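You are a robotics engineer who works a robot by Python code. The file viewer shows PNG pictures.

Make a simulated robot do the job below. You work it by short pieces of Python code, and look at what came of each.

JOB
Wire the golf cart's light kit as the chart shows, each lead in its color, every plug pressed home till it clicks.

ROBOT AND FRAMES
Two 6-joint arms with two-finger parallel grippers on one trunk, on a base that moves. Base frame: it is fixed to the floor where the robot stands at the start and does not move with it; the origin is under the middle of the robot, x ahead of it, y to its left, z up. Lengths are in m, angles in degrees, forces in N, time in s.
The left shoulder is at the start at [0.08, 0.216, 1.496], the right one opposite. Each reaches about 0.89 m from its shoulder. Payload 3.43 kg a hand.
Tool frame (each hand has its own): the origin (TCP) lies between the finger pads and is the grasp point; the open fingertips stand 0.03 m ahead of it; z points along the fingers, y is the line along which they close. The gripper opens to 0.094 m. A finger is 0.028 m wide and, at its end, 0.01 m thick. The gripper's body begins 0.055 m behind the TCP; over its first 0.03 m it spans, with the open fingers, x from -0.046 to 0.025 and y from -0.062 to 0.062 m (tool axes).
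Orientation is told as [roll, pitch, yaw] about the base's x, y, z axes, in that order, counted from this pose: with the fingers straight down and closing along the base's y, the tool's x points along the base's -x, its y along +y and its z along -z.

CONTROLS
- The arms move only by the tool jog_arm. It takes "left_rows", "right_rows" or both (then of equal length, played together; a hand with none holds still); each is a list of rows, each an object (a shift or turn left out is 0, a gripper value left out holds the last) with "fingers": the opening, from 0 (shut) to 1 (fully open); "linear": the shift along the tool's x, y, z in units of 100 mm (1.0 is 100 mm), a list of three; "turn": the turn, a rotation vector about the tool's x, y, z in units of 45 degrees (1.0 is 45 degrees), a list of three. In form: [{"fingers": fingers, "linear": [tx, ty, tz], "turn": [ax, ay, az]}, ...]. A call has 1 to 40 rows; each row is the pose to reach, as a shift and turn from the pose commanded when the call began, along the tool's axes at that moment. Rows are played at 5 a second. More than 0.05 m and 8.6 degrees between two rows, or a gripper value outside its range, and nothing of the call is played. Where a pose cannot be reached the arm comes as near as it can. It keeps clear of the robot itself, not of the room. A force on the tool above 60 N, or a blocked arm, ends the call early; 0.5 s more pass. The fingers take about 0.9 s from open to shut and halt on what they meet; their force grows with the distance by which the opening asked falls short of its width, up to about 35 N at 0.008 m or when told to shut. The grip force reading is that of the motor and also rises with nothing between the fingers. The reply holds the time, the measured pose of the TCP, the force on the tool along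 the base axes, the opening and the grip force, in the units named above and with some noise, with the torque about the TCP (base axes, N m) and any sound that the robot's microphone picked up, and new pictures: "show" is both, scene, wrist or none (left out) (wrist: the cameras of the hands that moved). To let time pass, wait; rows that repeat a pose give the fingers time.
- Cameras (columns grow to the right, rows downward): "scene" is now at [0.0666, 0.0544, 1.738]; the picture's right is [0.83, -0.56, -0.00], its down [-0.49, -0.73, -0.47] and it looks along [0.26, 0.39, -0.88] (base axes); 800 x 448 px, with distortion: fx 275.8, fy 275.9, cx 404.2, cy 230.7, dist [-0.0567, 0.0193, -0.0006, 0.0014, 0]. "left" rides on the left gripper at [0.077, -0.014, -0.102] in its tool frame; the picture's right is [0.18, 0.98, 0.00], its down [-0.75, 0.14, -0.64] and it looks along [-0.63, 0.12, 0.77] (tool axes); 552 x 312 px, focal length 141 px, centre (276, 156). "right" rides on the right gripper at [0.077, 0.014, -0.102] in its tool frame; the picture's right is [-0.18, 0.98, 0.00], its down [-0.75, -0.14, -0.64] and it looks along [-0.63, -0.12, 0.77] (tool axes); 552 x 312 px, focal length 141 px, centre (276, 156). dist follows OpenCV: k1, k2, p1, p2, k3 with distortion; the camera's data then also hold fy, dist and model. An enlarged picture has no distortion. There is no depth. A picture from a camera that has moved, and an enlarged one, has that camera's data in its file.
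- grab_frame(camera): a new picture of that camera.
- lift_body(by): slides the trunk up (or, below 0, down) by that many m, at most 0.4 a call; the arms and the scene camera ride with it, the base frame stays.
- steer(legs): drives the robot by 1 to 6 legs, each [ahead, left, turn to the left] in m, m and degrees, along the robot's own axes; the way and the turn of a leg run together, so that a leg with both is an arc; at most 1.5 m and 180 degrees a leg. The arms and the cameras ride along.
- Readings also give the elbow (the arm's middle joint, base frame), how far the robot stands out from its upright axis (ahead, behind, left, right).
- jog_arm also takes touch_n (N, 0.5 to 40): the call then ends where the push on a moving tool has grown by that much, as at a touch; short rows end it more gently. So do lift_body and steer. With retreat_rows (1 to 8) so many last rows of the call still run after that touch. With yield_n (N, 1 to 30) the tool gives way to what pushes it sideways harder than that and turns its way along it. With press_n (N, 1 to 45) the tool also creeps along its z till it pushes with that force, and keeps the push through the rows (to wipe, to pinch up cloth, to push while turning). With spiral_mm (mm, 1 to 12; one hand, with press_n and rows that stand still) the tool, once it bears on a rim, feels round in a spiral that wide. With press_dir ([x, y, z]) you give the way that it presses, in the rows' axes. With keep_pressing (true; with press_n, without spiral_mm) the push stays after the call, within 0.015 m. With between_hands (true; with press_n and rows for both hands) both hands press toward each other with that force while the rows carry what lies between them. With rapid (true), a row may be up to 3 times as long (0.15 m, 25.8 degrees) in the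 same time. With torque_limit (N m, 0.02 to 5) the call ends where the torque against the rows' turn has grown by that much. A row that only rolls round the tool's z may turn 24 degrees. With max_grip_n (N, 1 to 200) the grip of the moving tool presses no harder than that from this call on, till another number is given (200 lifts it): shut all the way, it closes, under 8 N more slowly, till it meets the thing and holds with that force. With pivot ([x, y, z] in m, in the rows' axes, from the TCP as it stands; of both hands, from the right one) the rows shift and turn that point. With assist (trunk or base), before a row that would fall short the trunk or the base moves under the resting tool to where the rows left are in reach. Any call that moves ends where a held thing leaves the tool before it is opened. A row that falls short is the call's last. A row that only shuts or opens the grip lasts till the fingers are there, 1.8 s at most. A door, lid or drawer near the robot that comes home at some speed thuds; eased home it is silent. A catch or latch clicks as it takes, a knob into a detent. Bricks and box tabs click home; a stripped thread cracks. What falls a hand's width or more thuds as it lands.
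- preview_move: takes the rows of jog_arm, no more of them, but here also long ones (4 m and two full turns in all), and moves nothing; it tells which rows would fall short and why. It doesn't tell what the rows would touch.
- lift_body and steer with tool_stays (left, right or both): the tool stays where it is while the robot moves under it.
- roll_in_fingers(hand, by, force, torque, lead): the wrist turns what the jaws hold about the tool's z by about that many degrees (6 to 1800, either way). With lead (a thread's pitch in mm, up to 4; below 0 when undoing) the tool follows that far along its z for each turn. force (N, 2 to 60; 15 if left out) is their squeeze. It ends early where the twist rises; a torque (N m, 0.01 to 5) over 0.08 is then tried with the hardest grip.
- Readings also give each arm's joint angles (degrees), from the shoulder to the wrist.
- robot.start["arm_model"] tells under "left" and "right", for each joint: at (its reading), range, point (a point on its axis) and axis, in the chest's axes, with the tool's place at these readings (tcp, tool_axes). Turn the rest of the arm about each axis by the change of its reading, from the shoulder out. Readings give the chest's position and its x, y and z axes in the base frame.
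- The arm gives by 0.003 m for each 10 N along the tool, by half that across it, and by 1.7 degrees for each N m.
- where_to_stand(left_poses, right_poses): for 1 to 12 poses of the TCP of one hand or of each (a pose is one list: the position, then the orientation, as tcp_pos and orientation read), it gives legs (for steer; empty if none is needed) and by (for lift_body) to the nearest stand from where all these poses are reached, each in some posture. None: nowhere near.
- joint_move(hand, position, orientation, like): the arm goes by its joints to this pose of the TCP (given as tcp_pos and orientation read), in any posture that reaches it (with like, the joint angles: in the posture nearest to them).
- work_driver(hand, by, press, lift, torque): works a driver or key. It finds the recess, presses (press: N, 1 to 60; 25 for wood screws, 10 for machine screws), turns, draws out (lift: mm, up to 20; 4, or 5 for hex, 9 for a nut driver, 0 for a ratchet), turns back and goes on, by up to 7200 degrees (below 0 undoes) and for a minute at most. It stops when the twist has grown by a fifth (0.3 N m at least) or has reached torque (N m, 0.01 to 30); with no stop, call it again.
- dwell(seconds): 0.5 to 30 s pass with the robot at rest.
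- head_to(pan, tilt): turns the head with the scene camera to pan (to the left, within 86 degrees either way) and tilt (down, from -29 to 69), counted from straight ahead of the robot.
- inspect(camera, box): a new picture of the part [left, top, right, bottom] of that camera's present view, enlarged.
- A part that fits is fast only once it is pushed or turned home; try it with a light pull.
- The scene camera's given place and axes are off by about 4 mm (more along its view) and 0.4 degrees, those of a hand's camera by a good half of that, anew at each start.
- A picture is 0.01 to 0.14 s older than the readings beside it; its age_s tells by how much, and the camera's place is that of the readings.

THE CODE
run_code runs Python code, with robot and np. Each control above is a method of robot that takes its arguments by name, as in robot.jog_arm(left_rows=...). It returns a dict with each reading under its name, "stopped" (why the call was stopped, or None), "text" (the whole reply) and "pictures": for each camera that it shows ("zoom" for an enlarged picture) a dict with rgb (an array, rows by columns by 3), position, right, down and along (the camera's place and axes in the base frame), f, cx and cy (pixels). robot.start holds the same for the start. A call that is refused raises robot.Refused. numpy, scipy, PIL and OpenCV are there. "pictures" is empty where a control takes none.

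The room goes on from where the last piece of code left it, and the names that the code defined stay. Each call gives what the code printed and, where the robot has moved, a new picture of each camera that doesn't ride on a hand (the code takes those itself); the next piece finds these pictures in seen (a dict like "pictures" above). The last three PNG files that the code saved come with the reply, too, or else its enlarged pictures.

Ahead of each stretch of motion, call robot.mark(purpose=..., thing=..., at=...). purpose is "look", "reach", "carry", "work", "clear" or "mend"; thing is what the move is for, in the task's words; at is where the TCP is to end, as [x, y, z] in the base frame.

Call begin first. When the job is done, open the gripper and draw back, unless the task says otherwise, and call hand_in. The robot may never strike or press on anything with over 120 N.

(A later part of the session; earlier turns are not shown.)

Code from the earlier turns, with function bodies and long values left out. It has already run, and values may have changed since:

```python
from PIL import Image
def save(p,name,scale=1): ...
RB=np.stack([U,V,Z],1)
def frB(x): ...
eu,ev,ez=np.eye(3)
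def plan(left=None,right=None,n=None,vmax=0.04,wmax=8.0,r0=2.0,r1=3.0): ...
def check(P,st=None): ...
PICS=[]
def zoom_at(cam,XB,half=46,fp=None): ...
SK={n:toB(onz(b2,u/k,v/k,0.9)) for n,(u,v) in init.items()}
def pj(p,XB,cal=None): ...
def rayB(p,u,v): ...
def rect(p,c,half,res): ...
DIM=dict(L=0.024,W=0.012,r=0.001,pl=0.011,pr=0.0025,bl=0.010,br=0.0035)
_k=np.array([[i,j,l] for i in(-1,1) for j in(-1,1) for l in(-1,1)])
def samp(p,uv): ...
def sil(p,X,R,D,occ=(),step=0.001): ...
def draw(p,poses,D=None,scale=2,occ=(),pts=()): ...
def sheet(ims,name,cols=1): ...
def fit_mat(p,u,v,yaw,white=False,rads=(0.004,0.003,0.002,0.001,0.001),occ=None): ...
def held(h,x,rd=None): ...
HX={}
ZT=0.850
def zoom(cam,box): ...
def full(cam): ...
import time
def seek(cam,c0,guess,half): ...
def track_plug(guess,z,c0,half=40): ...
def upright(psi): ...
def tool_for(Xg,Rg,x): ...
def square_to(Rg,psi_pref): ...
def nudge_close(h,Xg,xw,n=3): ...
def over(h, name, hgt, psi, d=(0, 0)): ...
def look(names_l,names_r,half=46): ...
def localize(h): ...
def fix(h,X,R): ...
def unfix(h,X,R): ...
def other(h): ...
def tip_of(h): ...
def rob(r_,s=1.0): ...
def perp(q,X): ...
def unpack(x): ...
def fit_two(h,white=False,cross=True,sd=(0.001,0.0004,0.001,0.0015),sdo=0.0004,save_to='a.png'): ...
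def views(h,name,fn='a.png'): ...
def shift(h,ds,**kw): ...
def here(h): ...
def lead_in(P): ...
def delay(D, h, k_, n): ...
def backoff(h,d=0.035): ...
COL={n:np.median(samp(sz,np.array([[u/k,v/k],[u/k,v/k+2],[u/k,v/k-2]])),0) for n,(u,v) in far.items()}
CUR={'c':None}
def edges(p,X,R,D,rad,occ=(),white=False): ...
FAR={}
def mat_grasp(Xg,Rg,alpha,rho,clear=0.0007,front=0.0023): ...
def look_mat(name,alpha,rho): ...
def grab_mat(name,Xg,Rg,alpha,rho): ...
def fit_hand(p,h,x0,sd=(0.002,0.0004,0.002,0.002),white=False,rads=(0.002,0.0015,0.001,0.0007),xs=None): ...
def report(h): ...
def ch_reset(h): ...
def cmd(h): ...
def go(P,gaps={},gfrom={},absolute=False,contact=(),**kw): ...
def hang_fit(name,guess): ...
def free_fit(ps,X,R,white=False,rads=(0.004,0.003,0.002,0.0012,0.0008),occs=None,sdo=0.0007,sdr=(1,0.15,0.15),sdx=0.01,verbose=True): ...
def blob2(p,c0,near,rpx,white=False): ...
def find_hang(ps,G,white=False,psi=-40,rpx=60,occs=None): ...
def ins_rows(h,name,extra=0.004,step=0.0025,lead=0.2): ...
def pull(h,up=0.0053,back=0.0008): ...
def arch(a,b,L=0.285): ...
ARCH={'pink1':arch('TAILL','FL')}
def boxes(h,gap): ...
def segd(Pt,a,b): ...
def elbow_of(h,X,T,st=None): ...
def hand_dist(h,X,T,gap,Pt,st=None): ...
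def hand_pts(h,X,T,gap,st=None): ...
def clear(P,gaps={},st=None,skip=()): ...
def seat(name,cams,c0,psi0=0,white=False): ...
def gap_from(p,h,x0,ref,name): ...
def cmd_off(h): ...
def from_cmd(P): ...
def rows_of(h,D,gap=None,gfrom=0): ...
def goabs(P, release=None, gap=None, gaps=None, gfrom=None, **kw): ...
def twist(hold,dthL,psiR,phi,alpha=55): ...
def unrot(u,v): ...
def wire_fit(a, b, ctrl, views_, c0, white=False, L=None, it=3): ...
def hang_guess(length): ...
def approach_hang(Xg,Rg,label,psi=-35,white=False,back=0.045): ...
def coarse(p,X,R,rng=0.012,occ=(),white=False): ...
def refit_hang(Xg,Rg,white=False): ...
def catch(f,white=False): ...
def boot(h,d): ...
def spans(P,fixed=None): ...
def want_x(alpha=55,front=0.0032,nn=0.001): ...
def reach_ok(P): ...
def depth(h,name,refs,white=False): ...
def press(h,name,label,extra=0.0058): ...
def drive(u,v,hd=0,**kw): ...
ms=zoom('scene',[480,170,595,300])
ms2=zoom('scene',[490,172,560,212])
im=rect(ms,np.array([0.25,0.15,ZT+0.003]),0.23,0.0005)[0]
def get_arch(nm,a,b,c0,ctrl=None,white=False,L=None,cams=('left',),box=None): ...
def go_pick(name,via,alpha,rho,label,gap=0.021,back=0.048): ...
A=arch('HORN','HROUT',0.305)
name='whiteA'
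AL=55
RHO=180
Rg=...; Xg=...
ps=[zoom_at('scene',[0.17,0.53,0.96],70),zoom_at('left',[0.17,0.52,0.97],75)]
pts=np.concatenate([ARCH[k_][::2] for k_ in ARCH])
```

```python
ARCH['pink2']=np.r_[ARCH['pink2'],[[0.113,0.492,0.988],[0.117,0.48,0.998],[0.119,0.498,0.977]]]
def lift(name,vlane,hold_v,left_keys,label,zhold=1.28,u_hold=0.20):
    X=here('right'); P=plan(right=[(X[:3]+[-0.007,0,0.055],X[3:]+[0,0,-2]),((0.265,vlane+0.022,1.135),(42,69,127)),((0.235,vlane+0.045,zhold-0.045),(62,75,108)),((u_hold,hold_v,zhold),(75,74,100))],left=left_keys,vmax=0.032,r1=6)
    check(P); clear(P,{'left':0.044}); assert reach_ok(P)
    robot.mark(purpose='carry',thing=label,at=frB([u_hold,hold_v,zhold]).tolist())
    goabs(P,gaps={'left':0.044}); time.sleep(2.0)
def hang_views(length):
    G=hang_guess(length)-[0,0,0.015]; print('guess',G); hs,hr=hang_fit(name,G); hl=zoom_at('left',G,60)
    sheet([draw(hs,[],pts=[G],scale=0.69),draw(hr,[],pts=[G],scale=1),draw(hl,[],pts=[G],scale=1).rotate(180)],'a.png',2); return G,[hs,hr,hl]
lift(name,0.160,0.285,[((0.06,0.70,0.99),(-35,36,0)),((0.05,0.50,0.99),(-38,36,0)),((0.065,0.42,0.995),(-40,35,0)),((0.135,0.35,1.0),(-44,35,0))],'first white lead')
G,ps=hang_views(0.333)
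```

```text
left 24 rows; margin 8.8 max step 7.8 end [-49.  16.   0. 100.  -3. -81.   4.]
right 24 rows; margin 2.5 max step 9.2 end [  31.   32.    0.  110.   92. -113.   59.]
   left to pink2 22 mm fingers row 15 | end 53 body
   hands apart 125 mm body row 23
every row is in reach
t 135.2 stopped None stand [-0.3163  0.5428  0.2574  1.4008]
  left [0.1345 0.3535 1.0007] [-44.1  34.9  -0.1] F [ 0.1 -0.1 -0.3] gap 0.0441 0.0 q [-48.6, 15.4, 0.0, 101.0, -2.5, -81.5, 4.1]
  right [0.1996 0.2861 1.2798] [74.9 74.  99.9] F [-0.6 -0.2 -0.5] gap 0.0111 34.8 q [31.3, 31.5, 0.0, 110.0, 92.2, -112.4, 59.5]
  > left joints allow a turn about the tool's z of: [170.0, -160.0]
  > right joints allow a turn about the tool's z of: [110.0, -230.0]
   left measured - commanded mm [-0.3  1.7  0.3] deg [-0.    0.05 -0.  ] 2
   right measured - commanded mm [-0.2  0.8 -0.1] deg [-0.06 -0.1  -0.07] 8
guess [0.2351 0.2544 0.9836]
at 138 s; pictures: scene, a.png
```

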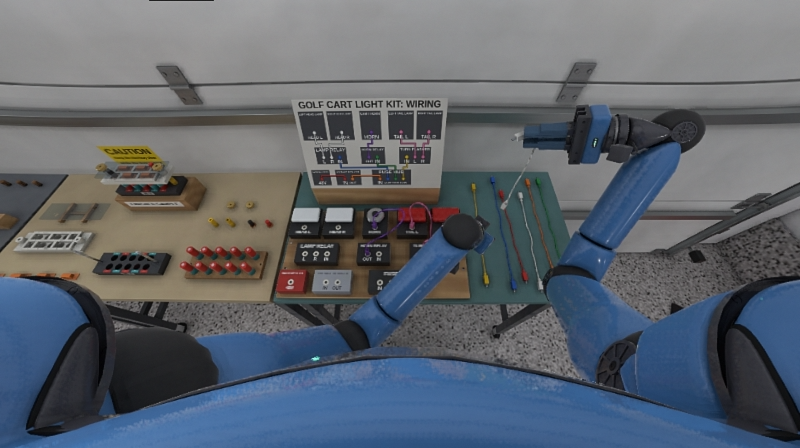

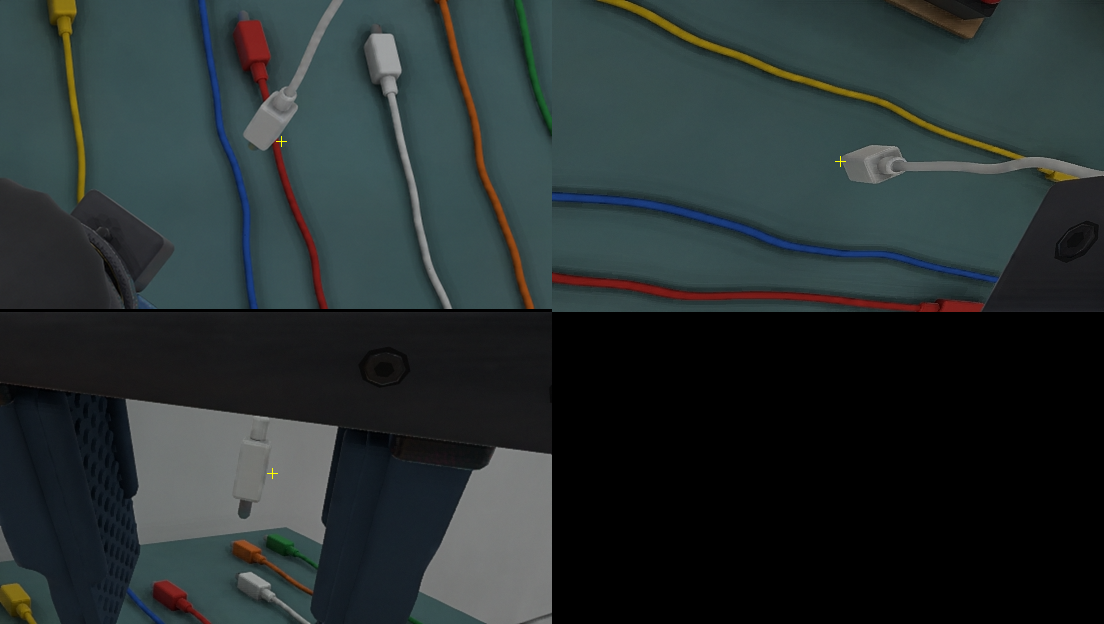

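```python
def _edges(p,X,R,D,rad,occ=(),white=False):
    S,sc=sil(p,X,R,D,occ)
    if not S: return []
    q=np.array([s[4] for s in S]); nr=np.array([s[5] for s in S]); r_=max(rad*sc,2.0); ts=np.linspace(-r_,r_,41); dl=max(1.2,0.00025*sc)
    A=samp(p,q[:,None]+(ts[None,:,None]-dl)*nr[:,None]); B=samp(p,q[:,None]+(ts[None,:,None]+dl)*nr[:,None])
    c0=p.get('c0'); c0=np.median(samp(p,pj(p,X+(_k*[0.006,0.002,0.002])@R.T)),0) if c0 is None else c0; out=[]
    for i,s in enumerate(S):
        thr=5
        if s[0]==1: g=np.linalg.norm((A[i]-B[i])*[1,1.5,1.5],axis=1)
        elif white:
            g=np.linalg.norm((A[i]-B[i])*[1,1.5,1.5],axis=1)*np.exp(-0.5*(np.hypot(A[i,:,1],A[i,:,2])/7)**2); thr=2.5
        else: dch=c0[1:]/np.linalg.norm(c0[1:]); g=(A[i,:,1:]-B[i,:,1:])@dch
        w=g*np.exp(-0.5*(ts/r_)**2); j=int(np.argmax(w))
        if g[j]<thr or j in(0,40): continue
        den=g[j-1]-2*g[j]+g[j+1]; t=ts[j]+(np.clip(0.5*(g[j-1]-g[j+1])/den,-1,1)*(ts[1]-ts[0]) if den<0 else 0)
        out.append((s[0],s[1],s[2],s[3],q[i]+t*nr[i],nr[i],sc))
    return out
def coarse(p,X,R,rng=0.012,occ=(),white=False):
    S,sc=sil(p,X,R,DIM,()); q=np.array([s[4] for s in S]); nr=np.array([s[5] for s in S]); body=np.array([s[0]!=1 for s in S])
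    st_=max(1.0,0.0004*sc); g=np.arange(-rng*sc,rng*sc+1,st_); sh=np.stack(np.meshgrid(g,g),-1).reshape(-1,1,2); dl=max(1.5,0.0005*sc)
    A=samp(p,q[None]+sh-nr[None]*dl); B=samp(p,q[None]+sh+nr[None]*dl)
    if white: sc_=np.clip(np.linalg.norm(A-B,axis=2)*np.exp(-0.5*(np.hypot(A[...,1],A[...,2])/7)**2),0,5).mean(1)
    else: sc_=np.clip(((A[...,1:]-B[...,1:])@(CUR['c'][1:]/np.linalg.norm(CUR['c'][1:])))[:,body],-10,15).mean(1)
    d=sh[np.argmax(sc_),0]; o,dd=rayB(p,*(pj(p,X)+d)); return o+dd*np.linalg.norm(X-o)
Xg,Rg=find_hang(ps[:2],G,white=True,rpx=70)
f=approach_hang(Xg,Rg,'first white lead, hanging plug',psi=-40,white=True)
```

```text
blob [0.2464 0.2569 0.9765] [1.3 1.3]
plug [0.2461 0.2576 0.9835] axis [ 0.058  0.031 -0.998] face -43.6 n [76, 62] rms 0.22 off [-0.1  0. ]
plug [0.2461 0.2576 0.9835] axis [ 0.058  0.031 -0.998] face -43.6 n [76, 62] rms 0.22 off [-0.1 -0. ]
plug [0.2453 0.2582 0.9848] axis [ 0.075  0.04  -0.996] face -35.4 n [74, 60] rms 0.77 off [-0.8  0.1]
[0.2316 0.2694 1.0062] [-38.6881  36.3452   3.    ]
left 7 rows; margin 34.0 max step 7.0 end [-48.  36.   0.  69.  -6. -69.   7.]
   hands apart 62 mm forearm row 6
t 140.3 stopped None stand [-0.3161  0.5428  0.2574  1.4008]
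  left [0.2327 0.2701 1.0082] [-38.7  36.5   3.1] F [-0.1 -0.2  0.7] gap 0.0441 0.2 q [-48.0, 35.4, 0.0, 69.5, -5.7, -68.7, 6.3]
  right [0.1998 0.286  1.2797] [74.8 74.  99.9] F [ 0.2 -0.2 -1.1] gap 0.0111 35.4 q [31.4, 31.5, 0.0, 109.9, 92.2, -112.4, 59.5]
  > left joints allow a turn about the tool's z of: [170.0, -160.0]
   left measured - commanded mm [0.9 0.5 1.2] deg [-0.05 -0.12 -0.08] 3
plug [0.2418 0.2564 0.9827] axis [ 0.059  0.016 -0.998] face -44.3 n [96] rms 0.59 off []
plug in tool mm [ 2.3 -5.1 29.9] slant 55.5
at 140 s; pictures: scene, b.png, a.png
```

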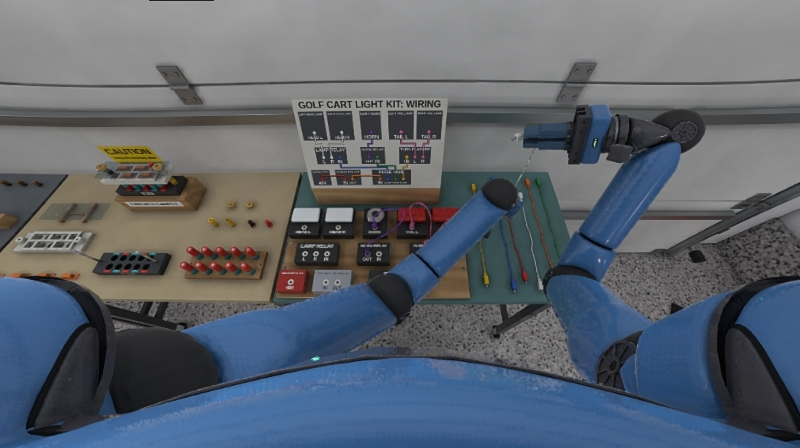

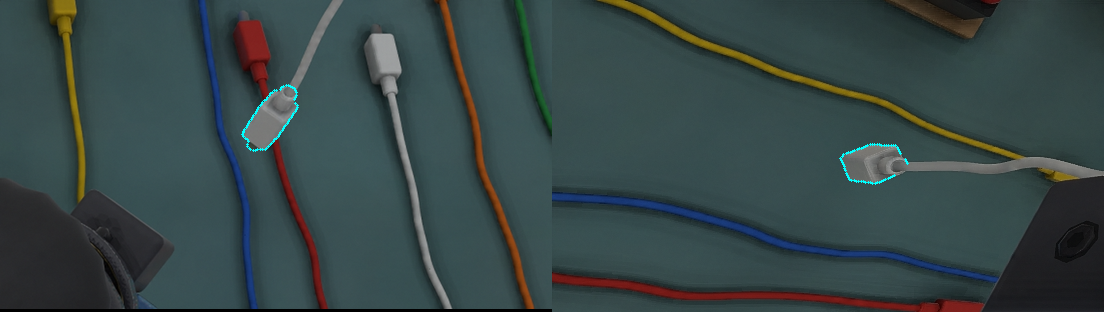

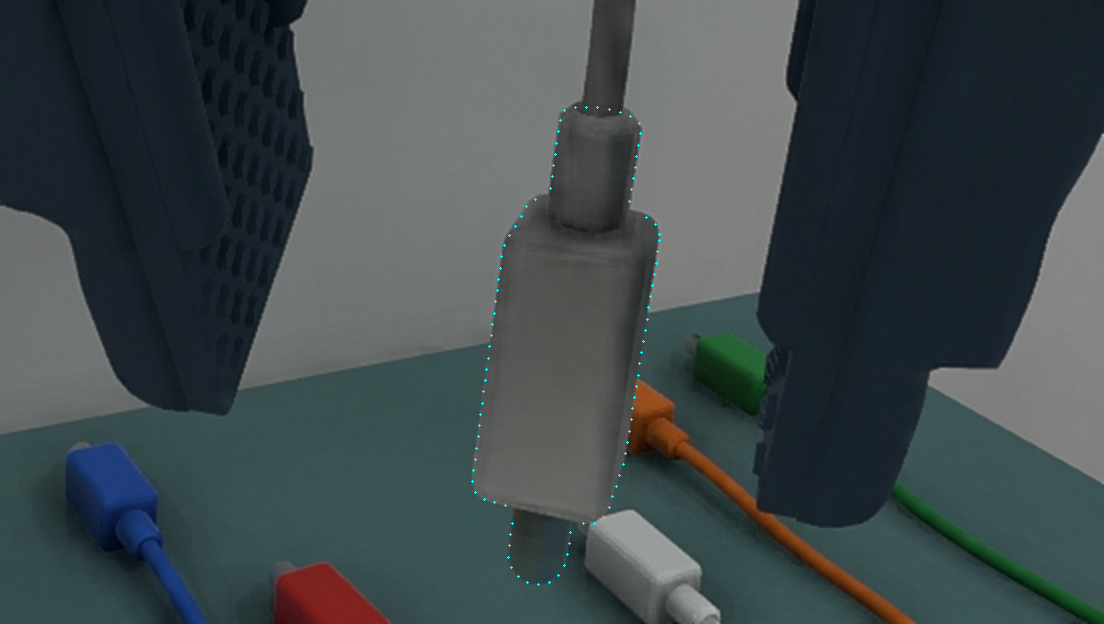

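```python
assert catch(f,white=True)
P=plan(left=[((0.12,0.35,1.0),(-38,35,0)),((0.052,0.46,0.995),(-30,35,0)),((0.05,0.62,0.995),(-18,35,0)),((0.075,0.75,0.995),(-12,35,0)),over('left','HEADL',0.04,-12,(-0.035,-0.006)),over('left','HEADL',0.010,-12)],
       right=[((0.175,0.24,1.17),(66,71,72)),((0.09,0.33,1.05),(52,54,27)),((0.035,0.50,1.0),(38,40,3)),((0.04,0.62,0.99),(38,36,0)),over('right',(0.085,0.695,0.93),0.0,40)],vmax=0.036,r1=4)
check(P); clear(P); spans(P); reach_ok(P)
```

```text
t 142.0 stopped None stand [-0.3161  0.5428  0.2574  1.4008]
  left [0.2282 0.2688 1.0053] [-38.7  36.5   3.1] F [ 0.9 -0.2 -0.3] gap 0.0113 34.9 q [-48.4, 35.0, 0.0, 69.7, -6.0, -68.6, 6.8]
  right [0.1998 0.286  1.2797] [74.8 74.  99.9] F [-0.5  0.2 -1. ] gap 0.0111 35.0 q [31.4, 31.5, 0.0, 110.0, 92.2, -112.4, 59.5]
  > left joints allow a turn about the tool's z of: [180.0, -160.0]
   left measured - commanded mm [1.5 0.8 0.8] deg [-0.   -0.09 -0.09] 4
in hand [-1.49 -0.04 28.59 55.16] from [-1.66  0.   29.37 55.23] n 54 rms 1.17
left plug front clear of fingertips mm 2.69 tip edge middle at n 0.42
left 25 rows; margin 6.5 max step 9.6 end [ 23.   2.   0. 108.  19. -81. -33.]
right 25 rows; margin 1.7 max step 12.5 end [-52.   1.   0. 114.  -7. -81.  11.]
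   hands apart 67 mm forearm row 0
   boot to boot mm [260, 240, 221, 209, 206, 207, 210, 212, 213, 213, 214, 217, 221, 226, 230, 234, 238, 240, 242, 244, 245, 241, 234, 229, 228]
every row is in reach
at 142 s; pictures: scene, b.png
```

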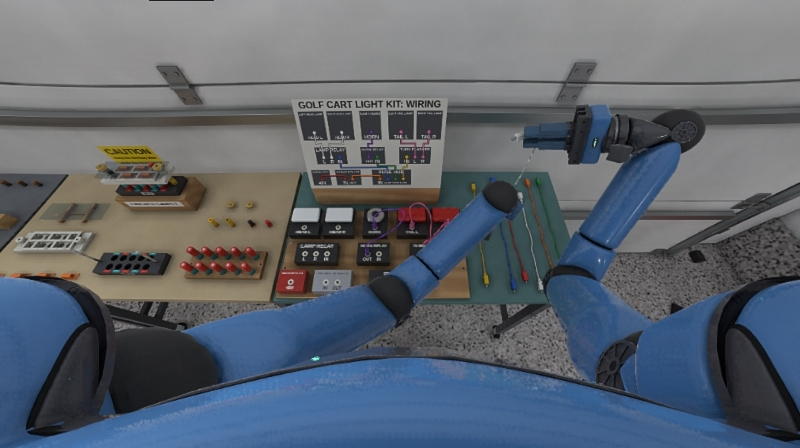

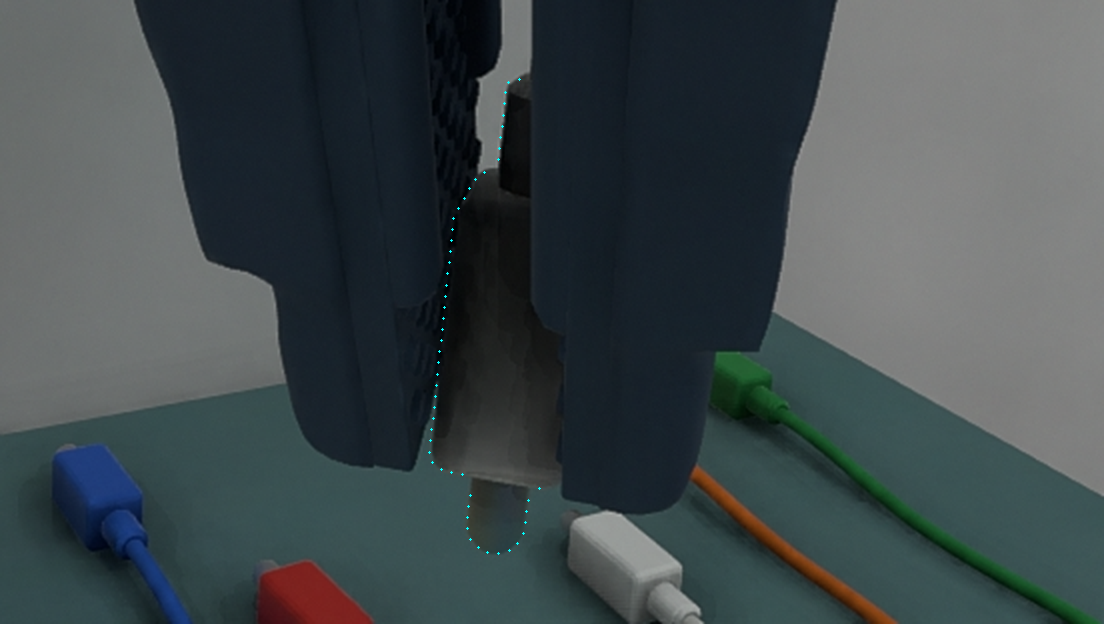

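```python
robot.mark(purpose='carry',thing='first white lead to HEAD L',at=frB(P['left'][-1,:3]).tolist())
goabs(P)
look(['HEADL','HEADR','LRR'],['HEADL','LRR','HEADR']); localize('left'); localize('right')
HX['left'],_=fit_two('left',white=True,save_to='a.png'); report('left')
sz=zoom('scene',[240,170,440,310]); save(sz,'c.png',1.6)
D,Xhome=ins_rows('left','HEADL')
```

```text
t 147.5 stopped None stand [-0.3162  0.5432  0.2574  1.4008]
  left [0.2057 0.8741 0.9428] [-12.1  34.9  -0.1] F [-0.7 -0.3  0. ] gap 0.0112 34.9 q [22.8, 1.3, 0.0, 108.4, 19.5, -80.7, -33.2]
  right [0.0667 0.6794 0.9752] [40.1 35.   0.3] F [0.8 0.3 0. ] gap 0.0111 35.4 q [-52.3, 1.4, 0.0, 114.4, -7.3, -81.5, 11.6]
  > left joints allow a turn about the tool's z of: [140.0, -200.0]
  > right joints allow a turn about the tool's z of: [160.0, -180.0]
   left measured - commanded mm [-1.3 -1.2 -0.7] deg [-0.06 -0.02  0.01] 5
   right measured - commanded mm [-0.1 -0.5 -1.6] deg [-0.03  0.25 -0.15] 9
left 174 [('HEADL', [0.1, -0.9], 0.96)]
left 175 [('HEADR', [0.2, -0.6], 0.96)]
left 176 []
right 177 [('LRIN', [-0.0, 0.2], 0.94), ('HEADL', [-0.0, -0.1], 0.91), ('LRR', [-0.0, 0.2], 0.95), ('LRL', [-0.0, 0.2], 0.94)]
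right 178 [('LRIN', [-0.1, 0.2], 0.94), ('HEADL', [-0.0, -0.1], 0.91), ('LRR', [-0.0, 0.2], 0.95), ('LRL', [-0.0, 0.2], 0.94)]
right 179 [('LRIN', [-0.0, 0.2], 0.94), ('HEADL', [-0.0, -0.0], 0.9)]
left located: shift mm [-0.45  0.86  0.19] turn 0.0 n 2 rms 0.21
right located: shift mm [ 0.07 -0.14 -0.03] turn 0.0 n 10 rms 0.1
left in hand [-1.46 -0.1  28.79 54.98  0.    0.  ] n 51 0 rms 0.94
left plug front clear of fingertips mm 2.84 tip edge middle at n 0.5
tip over socket mm [-2.02 -0.82  9.05] axis [-0.003 -0.001 -1.   ]
at 147 s; pictures: scene, a.png, c.png
```

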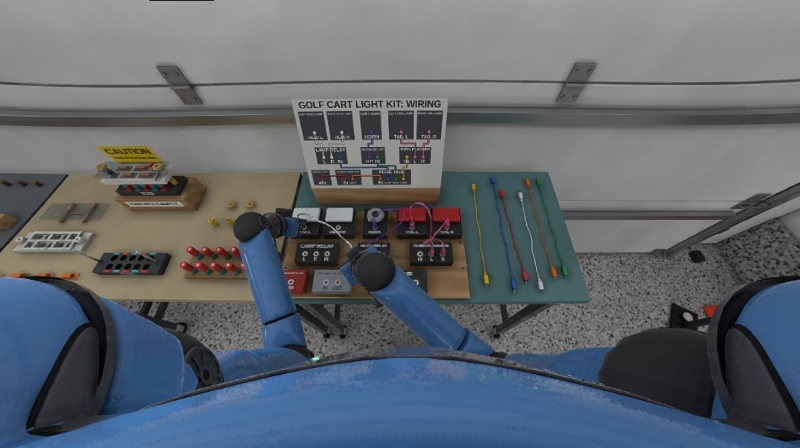

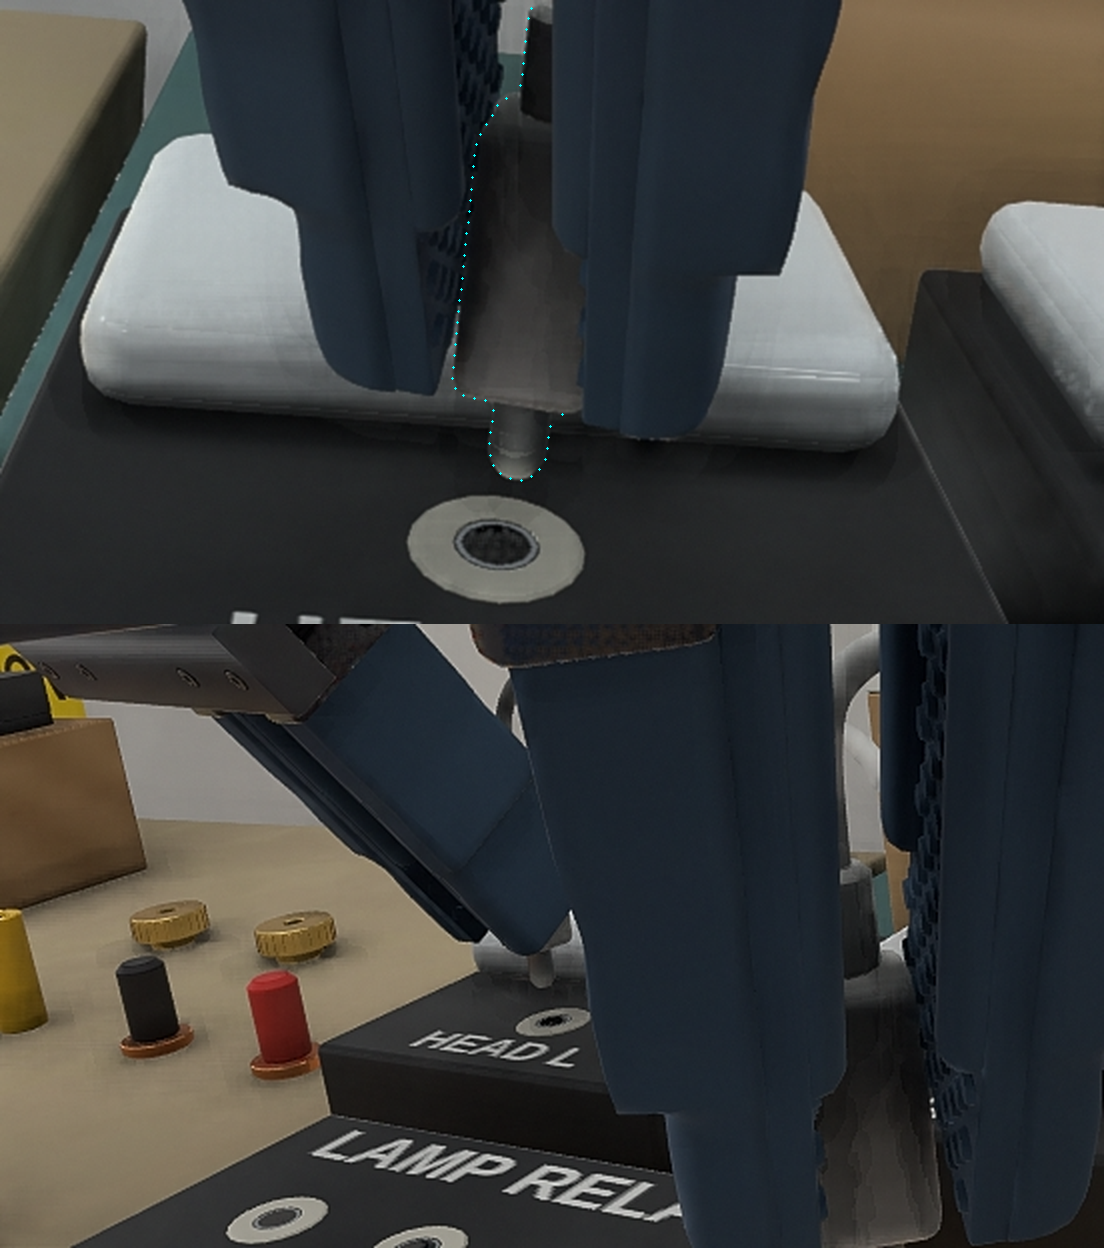

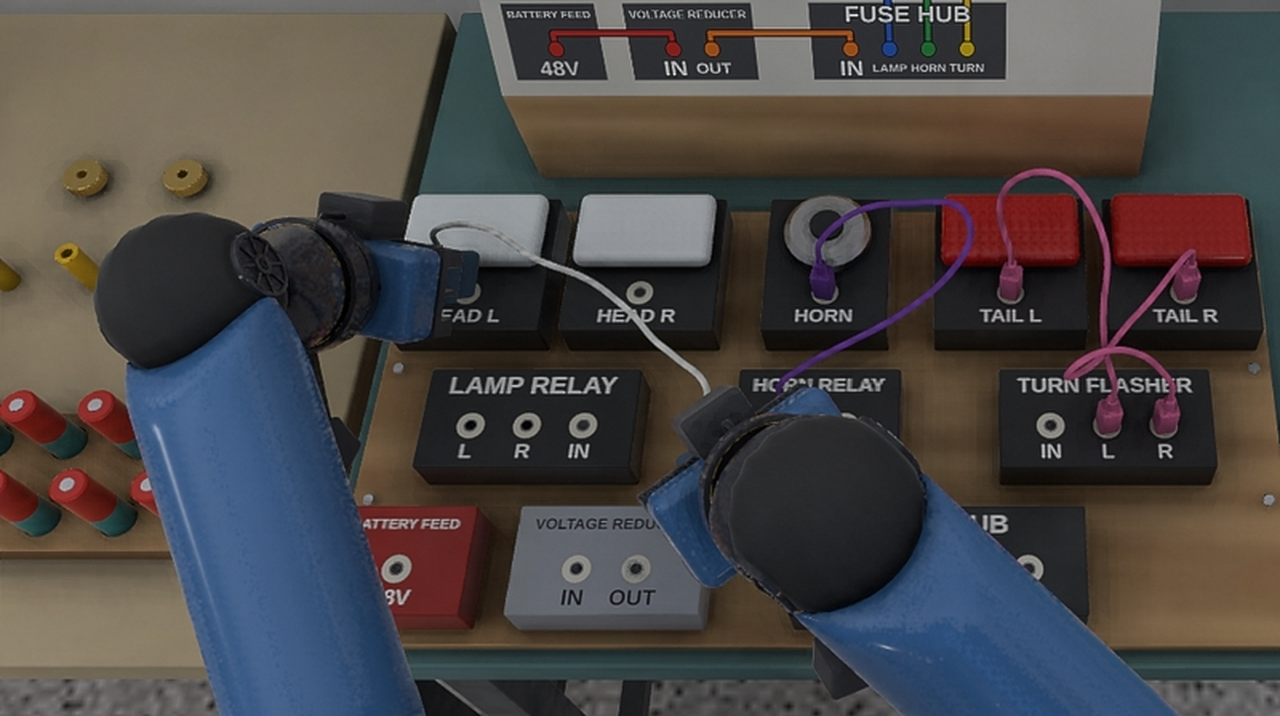

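```python
q=PICS[-2]; tip,R=tip_of('left'); c=tip-R[:,0]*DIM['pr']
print(q['cam'],'pin end predicted at',np.round(np.array([1103,623])-2*pj(q,unfix('right',c,R)[0])),'seen at (541, 352)')
press('left','HEADL','white plug into HEAD L')
depth('left','HEADL',['HEADR','LRL'],white=True)
nb=zoom('scene',[170,225,290,300]); save(nb,'b.png',1.4)
```

```text
right pin end predicted at [541. 351.] seen at (541, 352)
tip over socket mm [-2.02 -0.82  9.05] axis [-0.003 -0.001 -1.   ]
t 149.9 stopped None stand [-0.3183  0.5408  0.2574  1.3999]
  left [0.2068 0.8752 0.9242] [-12.1  35.5  -0.1] F [-3.  -1.7 11.9] gap 0.0112 34.7 q [23.1, 1.1, 0.0, 104.8, 20.3, -76.7, -34.9]
  right [0.0644 0.6781 0.9764] [39.9 35.   0.1] F [ 0.6  0.4 -0.2] gap 0.0111 35.2 q [-52.3, 1.3, 0.0, 114.4, -7.3, -81.5, 11.6]
  > left joints allow a turn about the tool's z of: [130.0, -200.0]
  > heard: snap
   left measured - commanded mm [-2.8 -0.9  5.5] deg [-0.21 -0.5  -0.07] 6
from home mm [-0.86  0.26  0.36]
t 150.8 stopped None stand [-0.3152  0.5427  0.252   1.3999]
  left [0.2072 0.8752 0.9251] [-12.6  34.6  -0.6] F [-1.2 -3.3  0.1] gap 0.0112 34.8 q [23.0, 1.3, 0.0, 105.2, 19.8, -78.1, -34.4]
  right [0.0668 0.6796 0.9758] [40.  34.9  0.2] F [-0.8  1.1  0.2] gap 0.0111 35.7 q [-52.3, 1.4, 0.0, 114.5, -7.3, -81.6, 11.6]
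  > left joints allow a turn about the tool's z of: [130.0, -200.0]
   left measured - commanded mm [-1.8 -0.9 -2. ] deg [-0.31  0.43 -0.12] 7
after pull, from home mm [-0.42  0.29  1.25]
left located: shift mm [ 0.12  0.68 -0.65] turn 0.01 n 1 rms 0.16
left in hand [-1.59 -0.06 28.66 53.54  0.    0.  ] n 42 0 rms 1.1
HEADL front face over socket mm [-0.42  0.04  0.47]
at 151 s; pictures: scene, a.png, b.png
```

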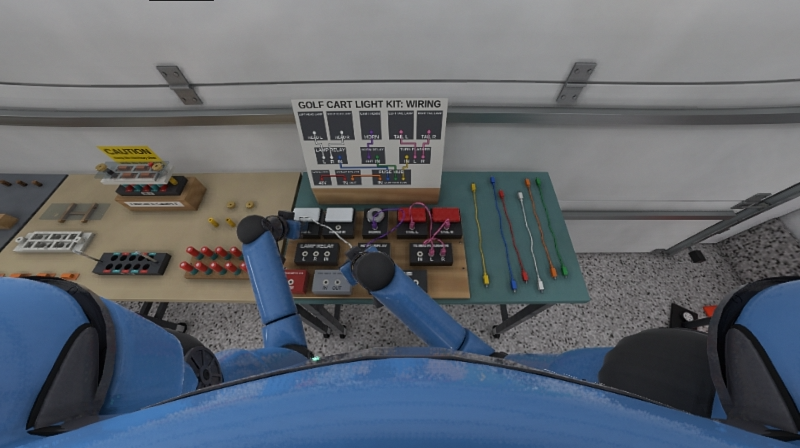

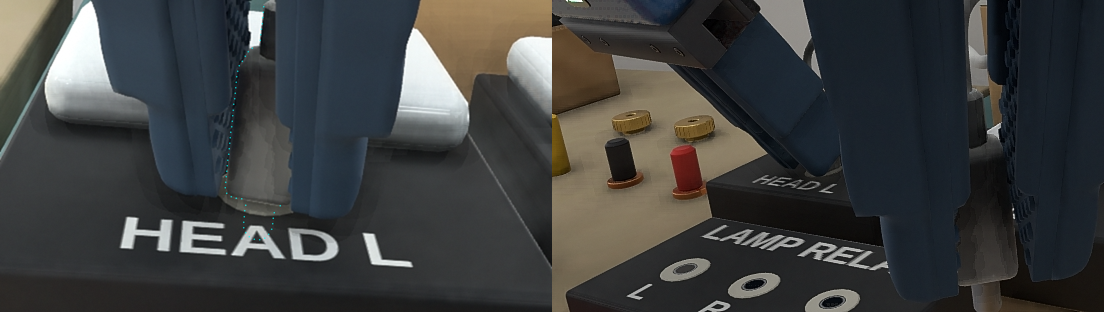

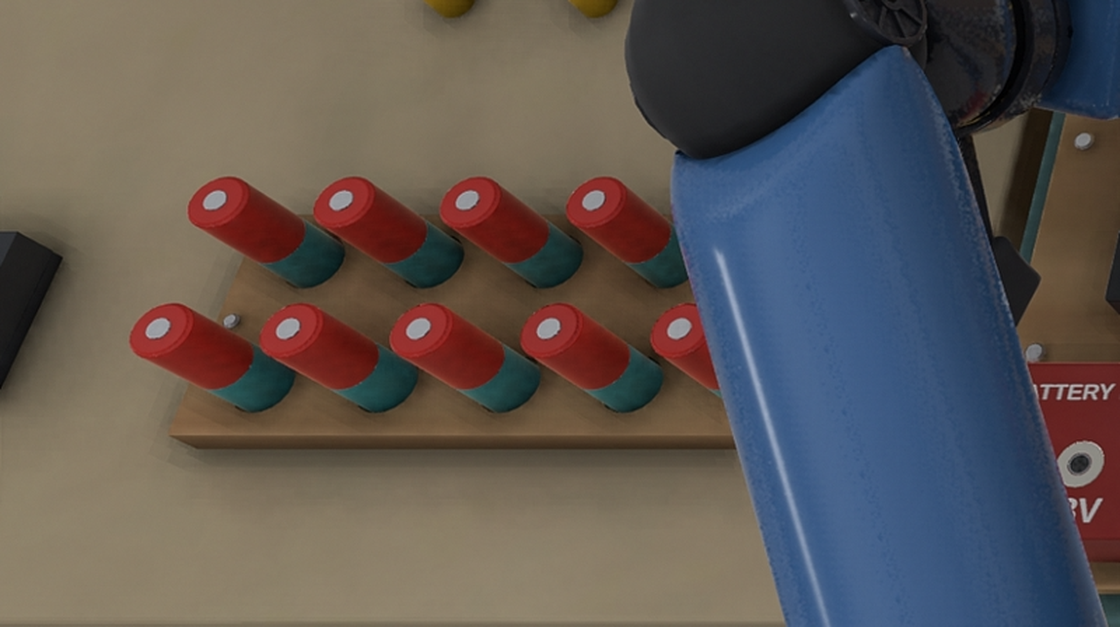

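```python
def pull_more(h,d=0.0016):
    rr=shift(h,[ez*d]*3); return (np.array(rr[h+'_force'])@RB)[2]
robot.mark(purpose='work',thing='light pull on the white plug in HEAD L',at=frB(here('left')[:3]).tolist())
pull_more('left'); depth('left','HEADL',['HEADR'],white=True)
def pull(h,up=0.0053,back=0.0006):
    n=held(h,HX[h])[1][:,2]*[1,1,0]; d=ez*(up+(0.001 if h=='left' else 0))+n*back
    return shift(h,[d*0.6,d,d,d])
```

```text
t 151.5 stopped None stand [-0.3152  0.5427  0.2574  1.4   ]
  left [0.2072 0.8752 0.9251] [-12.6  34.6  -0.6] F [-1.9 -3.7 -0.8] gap 0.0112 35.2 q [22.9, 1.4, 0.0, 105.1, 19.8, -78.1, -34.3]
  right [0.0668 0.6796 0.9757] [40.  34.9  0.2] F [-0.3  0.   0.1] gap 0.0111 34.9 q [-52.3, 1.4, 0.0, 114.5, -7.3, -81.6, 11.6]
  > left joints allow a turn about the tool's z of: [130.0, -200.0]
   left measured - commanded mm [-1.8 -0.9 -3.6] deg [-0.31  0.45 -0.11] 8
left located: shift mm [ 0.13  0.68 -0.62] turn 0.01 n 1 rms 0.16
left in hand [-1.7  -0.1  28.7  54.77  0.    0.  ] n 41 0 rms 1.0
HEADL front face over socket mm [-0.04 -0.08  0.49]
at 152 s; pictures: scene, a.png
```

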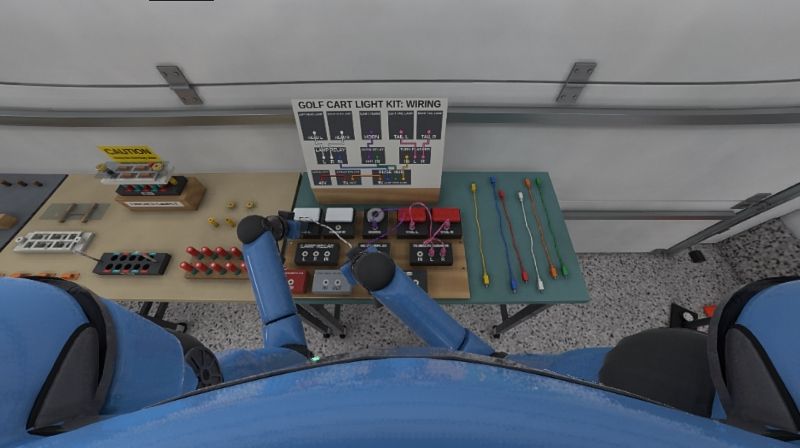

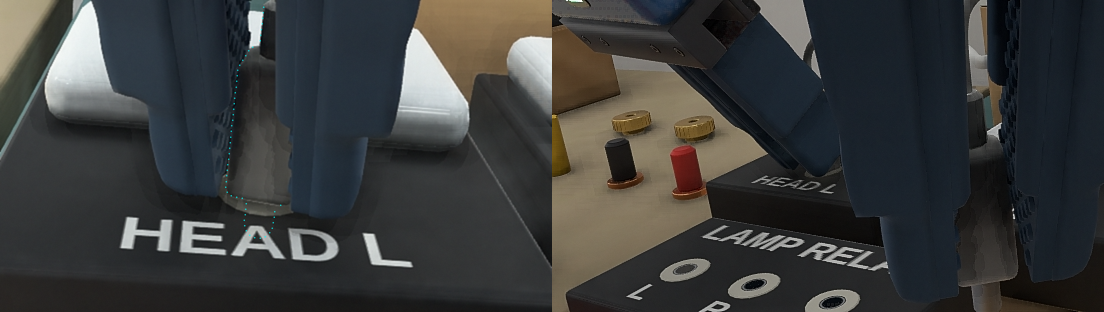

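```python
def pull(h,up=0.0053,back=0.0006):
    n=held(h,HX[h])[1][:,2]*[1,1,0]; d=ez*(up+(0.002 if h=='left' else 0))+n*back
    return shift(h,[d*0.55,d,d,d])
P=plan(left=[backoff('left',0.04),((0.135,0.89,1.01),(-35,36,0))],vmax=0.03)
check(P); clear(P,{'left':0.024}); assert reach_ok(P)
robot.mark(purpose='clear',thing='white plug in HEAD L',at=frB(P['left'][-1,:3]).tolist())
goabs(P,release='left',gap=0.024)
robot.mark(purpose='carry',thing='first white lead to the lamp relay L socket',at=frB(over('right','LRL',0.010,22)[0]).tolist())
drive(-0.315,0.69)
P=plan(right=[over('right','LRL',0.028,26,(-0.012,-0.003)),over('right','LRL',0.010,20)],vmax=0.025,r1=3)
check(P); clear(P); spans(P,('left','HEADL')); assert reach_ok(P)
goabs(P)
look(['LRL','HEADR','BAT'],['LRR','HEADR']); localize('left'); localize('right')
HX['right'],_=fit_two('right',white=True,save_to='a.png',sd=(0.0006,0.0003,0.0006,0.0008)); report('right')
sz=zoom('scene',[290,170,490,310]); save(sz,'c.png',1.6)
D,Xhome=ins_rows('right','LRL')
```

```text
left 7 rows; margin 9.4 max step 8.1 end [  36.    2.    0.  120.   35. -106.  -57.]
   hands apart 103 mm forearm row 0
every row is in reach
t 153.8 stopped None stand [-0.3154  0.5428  0.2574  1.4   ]
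  left [0.134  0.8896 1.0083] [-34.7  36.    0.1] F [0.2 0.6 0.3] gap 0.0243 0.0 q [36.0, 1.7, 0.0, 119.9, 35.1, -105.1, -56.5]
  right [0.0666 0.6797 0.9756] [40.  34.9  0.2] F [-0.6  0.5 -0.4] gap 0.0111 35.1 q [-52.3, 1.3, 0.0, 114.5, -7.3, -81.5, 11.6]
  > left joints allow a turn about the tool's z of: [110.0, -220.0]
   left measured - commanded mm [-0.6 -0.3 -1.5] deg [ 0.05 -0.03  0.18] 9
t 155.5 stopped None stand [-0.3148  0.6837  0.0092  1.3992]
  left [0.1359 1.0295 1.009 ] [-35.   35.9   0. ] F [ 1.  -0.4  0.5] gap 0.0243 0.1 q [35.9, 1.7, 0.0, 119.9, 35.0, -105.1, -56.5]
  right [0.0672 0.8202 0.976 ] [40.  35.1  0.5] F [ 0.6  0.5 -0.6] gap 0.0111 34.8 q [-52.3, 1.3, 0.0, 114.5, -7.2, -81.5, 11.6]
right 5 rows; margin 33.4 max step 7.2 end [-55.   9.   0.  99. -20. -79.  34.]
   hands apart 111 mm body row 4
   boot to boot mm [145, 127, 109, 100, 97]
every row is in reach
t 156.9 stopped None stand [-0.316   0.6872  0.0218  1.401 ]
  left [0.1358 1.0327 1.0082] [-35.  36.  -0.] F [ 0.8 -0.4  0.7] gap 0.0243 0.0 q [35.9, 1.7, 0.0, 119.9, 35.0, -105.1, -56.5]
  right [0.1092 0.8478 0.9458] [20.1 35.1 -0.2] F [-0.2 -0.5  0. ] gap 0.0111 35.4 q [-55.1, 9.3, 0.0, 99.2, -19.7, -79.2, 33.5]
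  > right joints allow a turn about the tool's z of: [130.0, -200.0]
   right measured - commanded mm [0.  1.7 0.1] deg [-0.07  0.05  0.11] 2
left 191 [('LRL', [0.0, -1.4], 0.95)]
left 192 [('HEADR', [0.2, -1.8], 0.95)]
left 193 [('BAT', [-0.1, -1.1], 0.95)]
right 194 [('LRIN', [0.2, 1.0], 0.95), ('LRR', [0.2, 0.9], 0.95), ('LRL', [0.1, 0.8], 0.95)]
right 195 [('HEADR', [0.0, 0.9], 0.94)]
left located: shift mm [ 0.06  0.84 -0.19] turn 0.03 n 3 rms 0.3
right located: shift mm [-0.41 -0.86  0.15] turn 0.01 n 4 rms 0.19
right in hand [-5.36 -0.04 33.99 55.22  0.22 -0.16] n 46 47 rms 0.73
right plug front clear of fingertips mm 4.94 tip edge middle at n 6.68
tip over socket mm [-0.13  2.7  10.02] axis [ 0.005  0.    -1.   ]
at 157 s; pictures: scene, a.png, c.png
```

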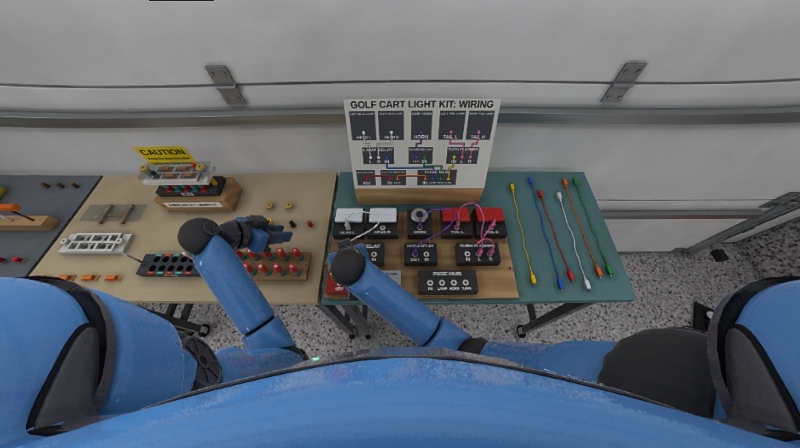

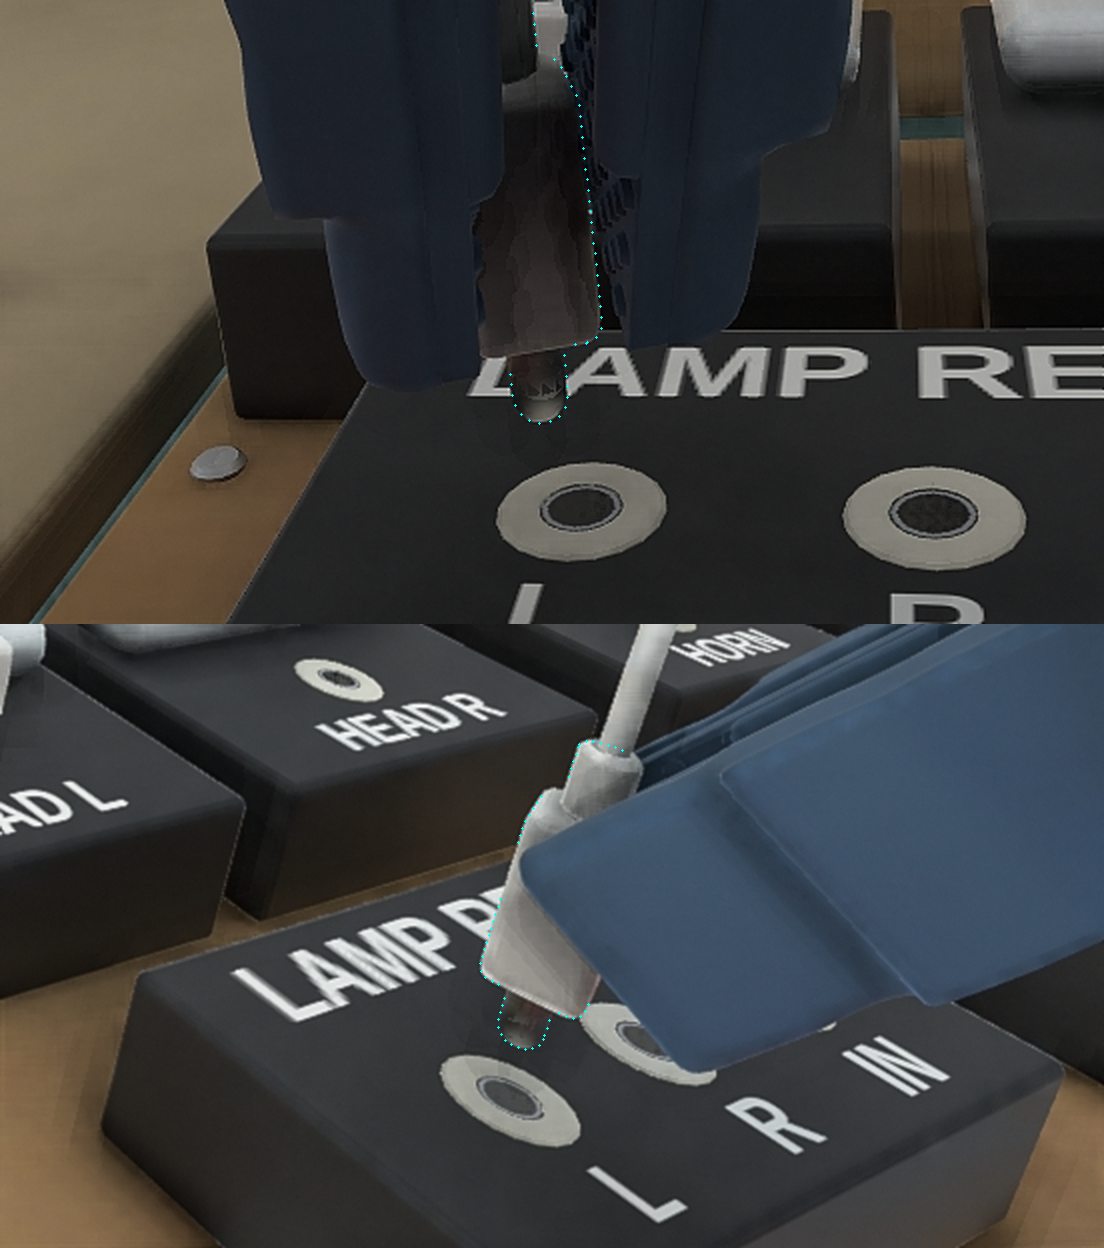

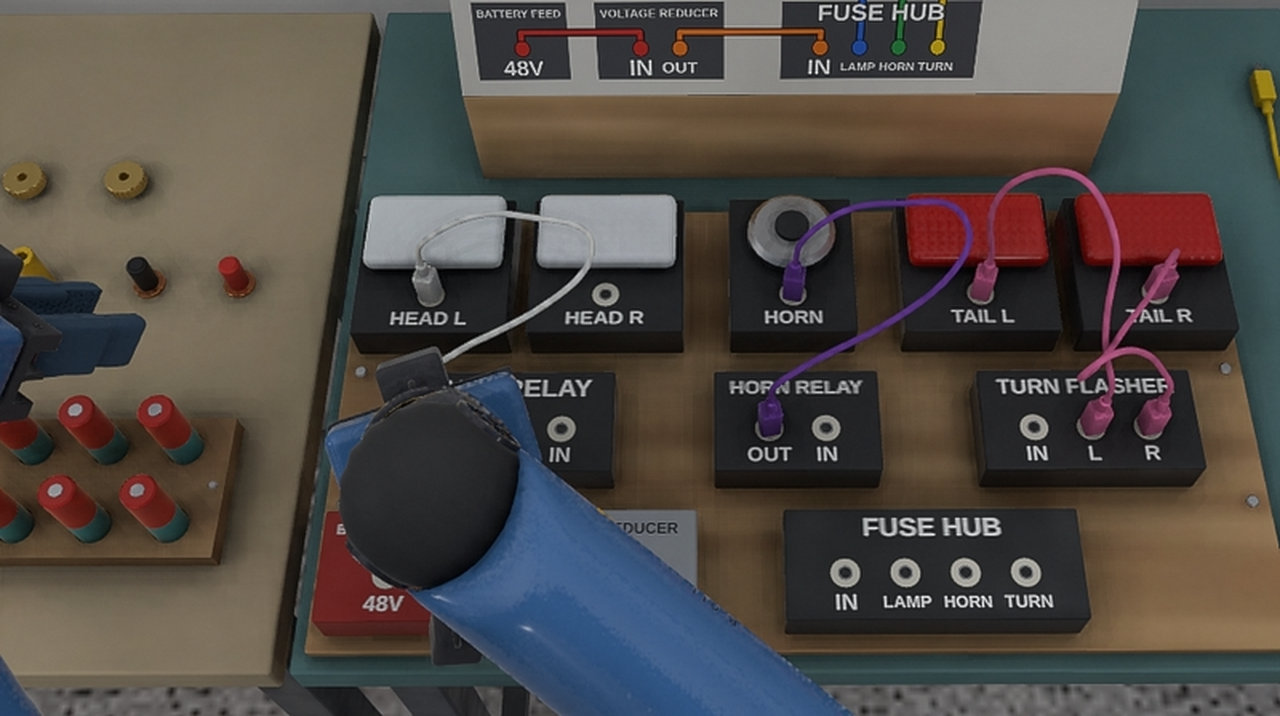

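```python
press('right','LRL','white plug into the lamp relay L socket')
depth('right','LRL',['LRR','HEADR'],white=True)
ps=[zoom_at('scene',[0.19,0.81,0.96],60),zoom_at('left',[0.19,0.82,0.96],90)]
sheet([draw(ps[0],[],scale=1.38),draw(ps[1],[]).rotate(180)],'c.png')
```

```text
tip over socket mm [-0.13  2.7  10.02] axis [ 0.005  0.    -1.   ]
t 159.2 stopped None stand [-0.3177  0.6869  0.0273  1.4004]
  left [0.1355 1.0317 1.009 ] [-35.  36.  -0.] F [-0.2  0.7 -0.4] gap 0.0243 0.0 q [35.9, 1.7, 0.0, 119.9, 35.0, -105.1, -56.5]
  right [0.1081 0.844  0.9261] [20.4 35.7  0.1] F [-1.6 -0.1 11.2] gap 0.0111 35.1 q [-54.9, 8.1, 0.0, 96.7, -20.1, -75.0, 34.7]
  > right joints allow a turn about the tool's z of: [130.0, -200.0]
  > heard: snap
   right measured - commanded mm [-2.2  0.2  6. ] deg [ 0.33 -0.82  0.16] 3
from home mm [-1.54 -1.15  0.07]
t 160.1 stopped None stand [-0.3144  0.6883  0.0291  1.4002]
  left [0.1365 1.0336 1.0088] [-35.   36.   -0.1] F [0.7 0.1 0.7] gap 0.0243 0.1 q [35.9, 1.7, 0.0, 120.0, 35.1, -105.2, -56.4]
  right [0.1088 0.8441 0.9265] [20.3 35.1  0. ] F [ 0.8  3.  -0.5] gap 0.0111 35.2 q [-54.7, 8.2, 0.0, 97.0, -19.5, -75.9, 34.2]
  > right joints allow a turn about the tool's z of: [130.0, -200.0]
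   right measured - commanded mm [-1.   0.5 -1.5] deg [ 0.06 -0.25  0.18] 4
after pull, from home mm [-0.81 -1.03  0.5 ]
right located: shift mm [ 0.01 -0.02 -0.21] turn 0.01 n 3 rms 0.23
right in hand [-5.5  -0.02 33.9  55.14  0.    0.  ] n 35 0 rms 0.8
LRL front face over socket mm [-0.17 -0.02  0.43]
at 160 s; pictures: scene, a.png, c.png
```

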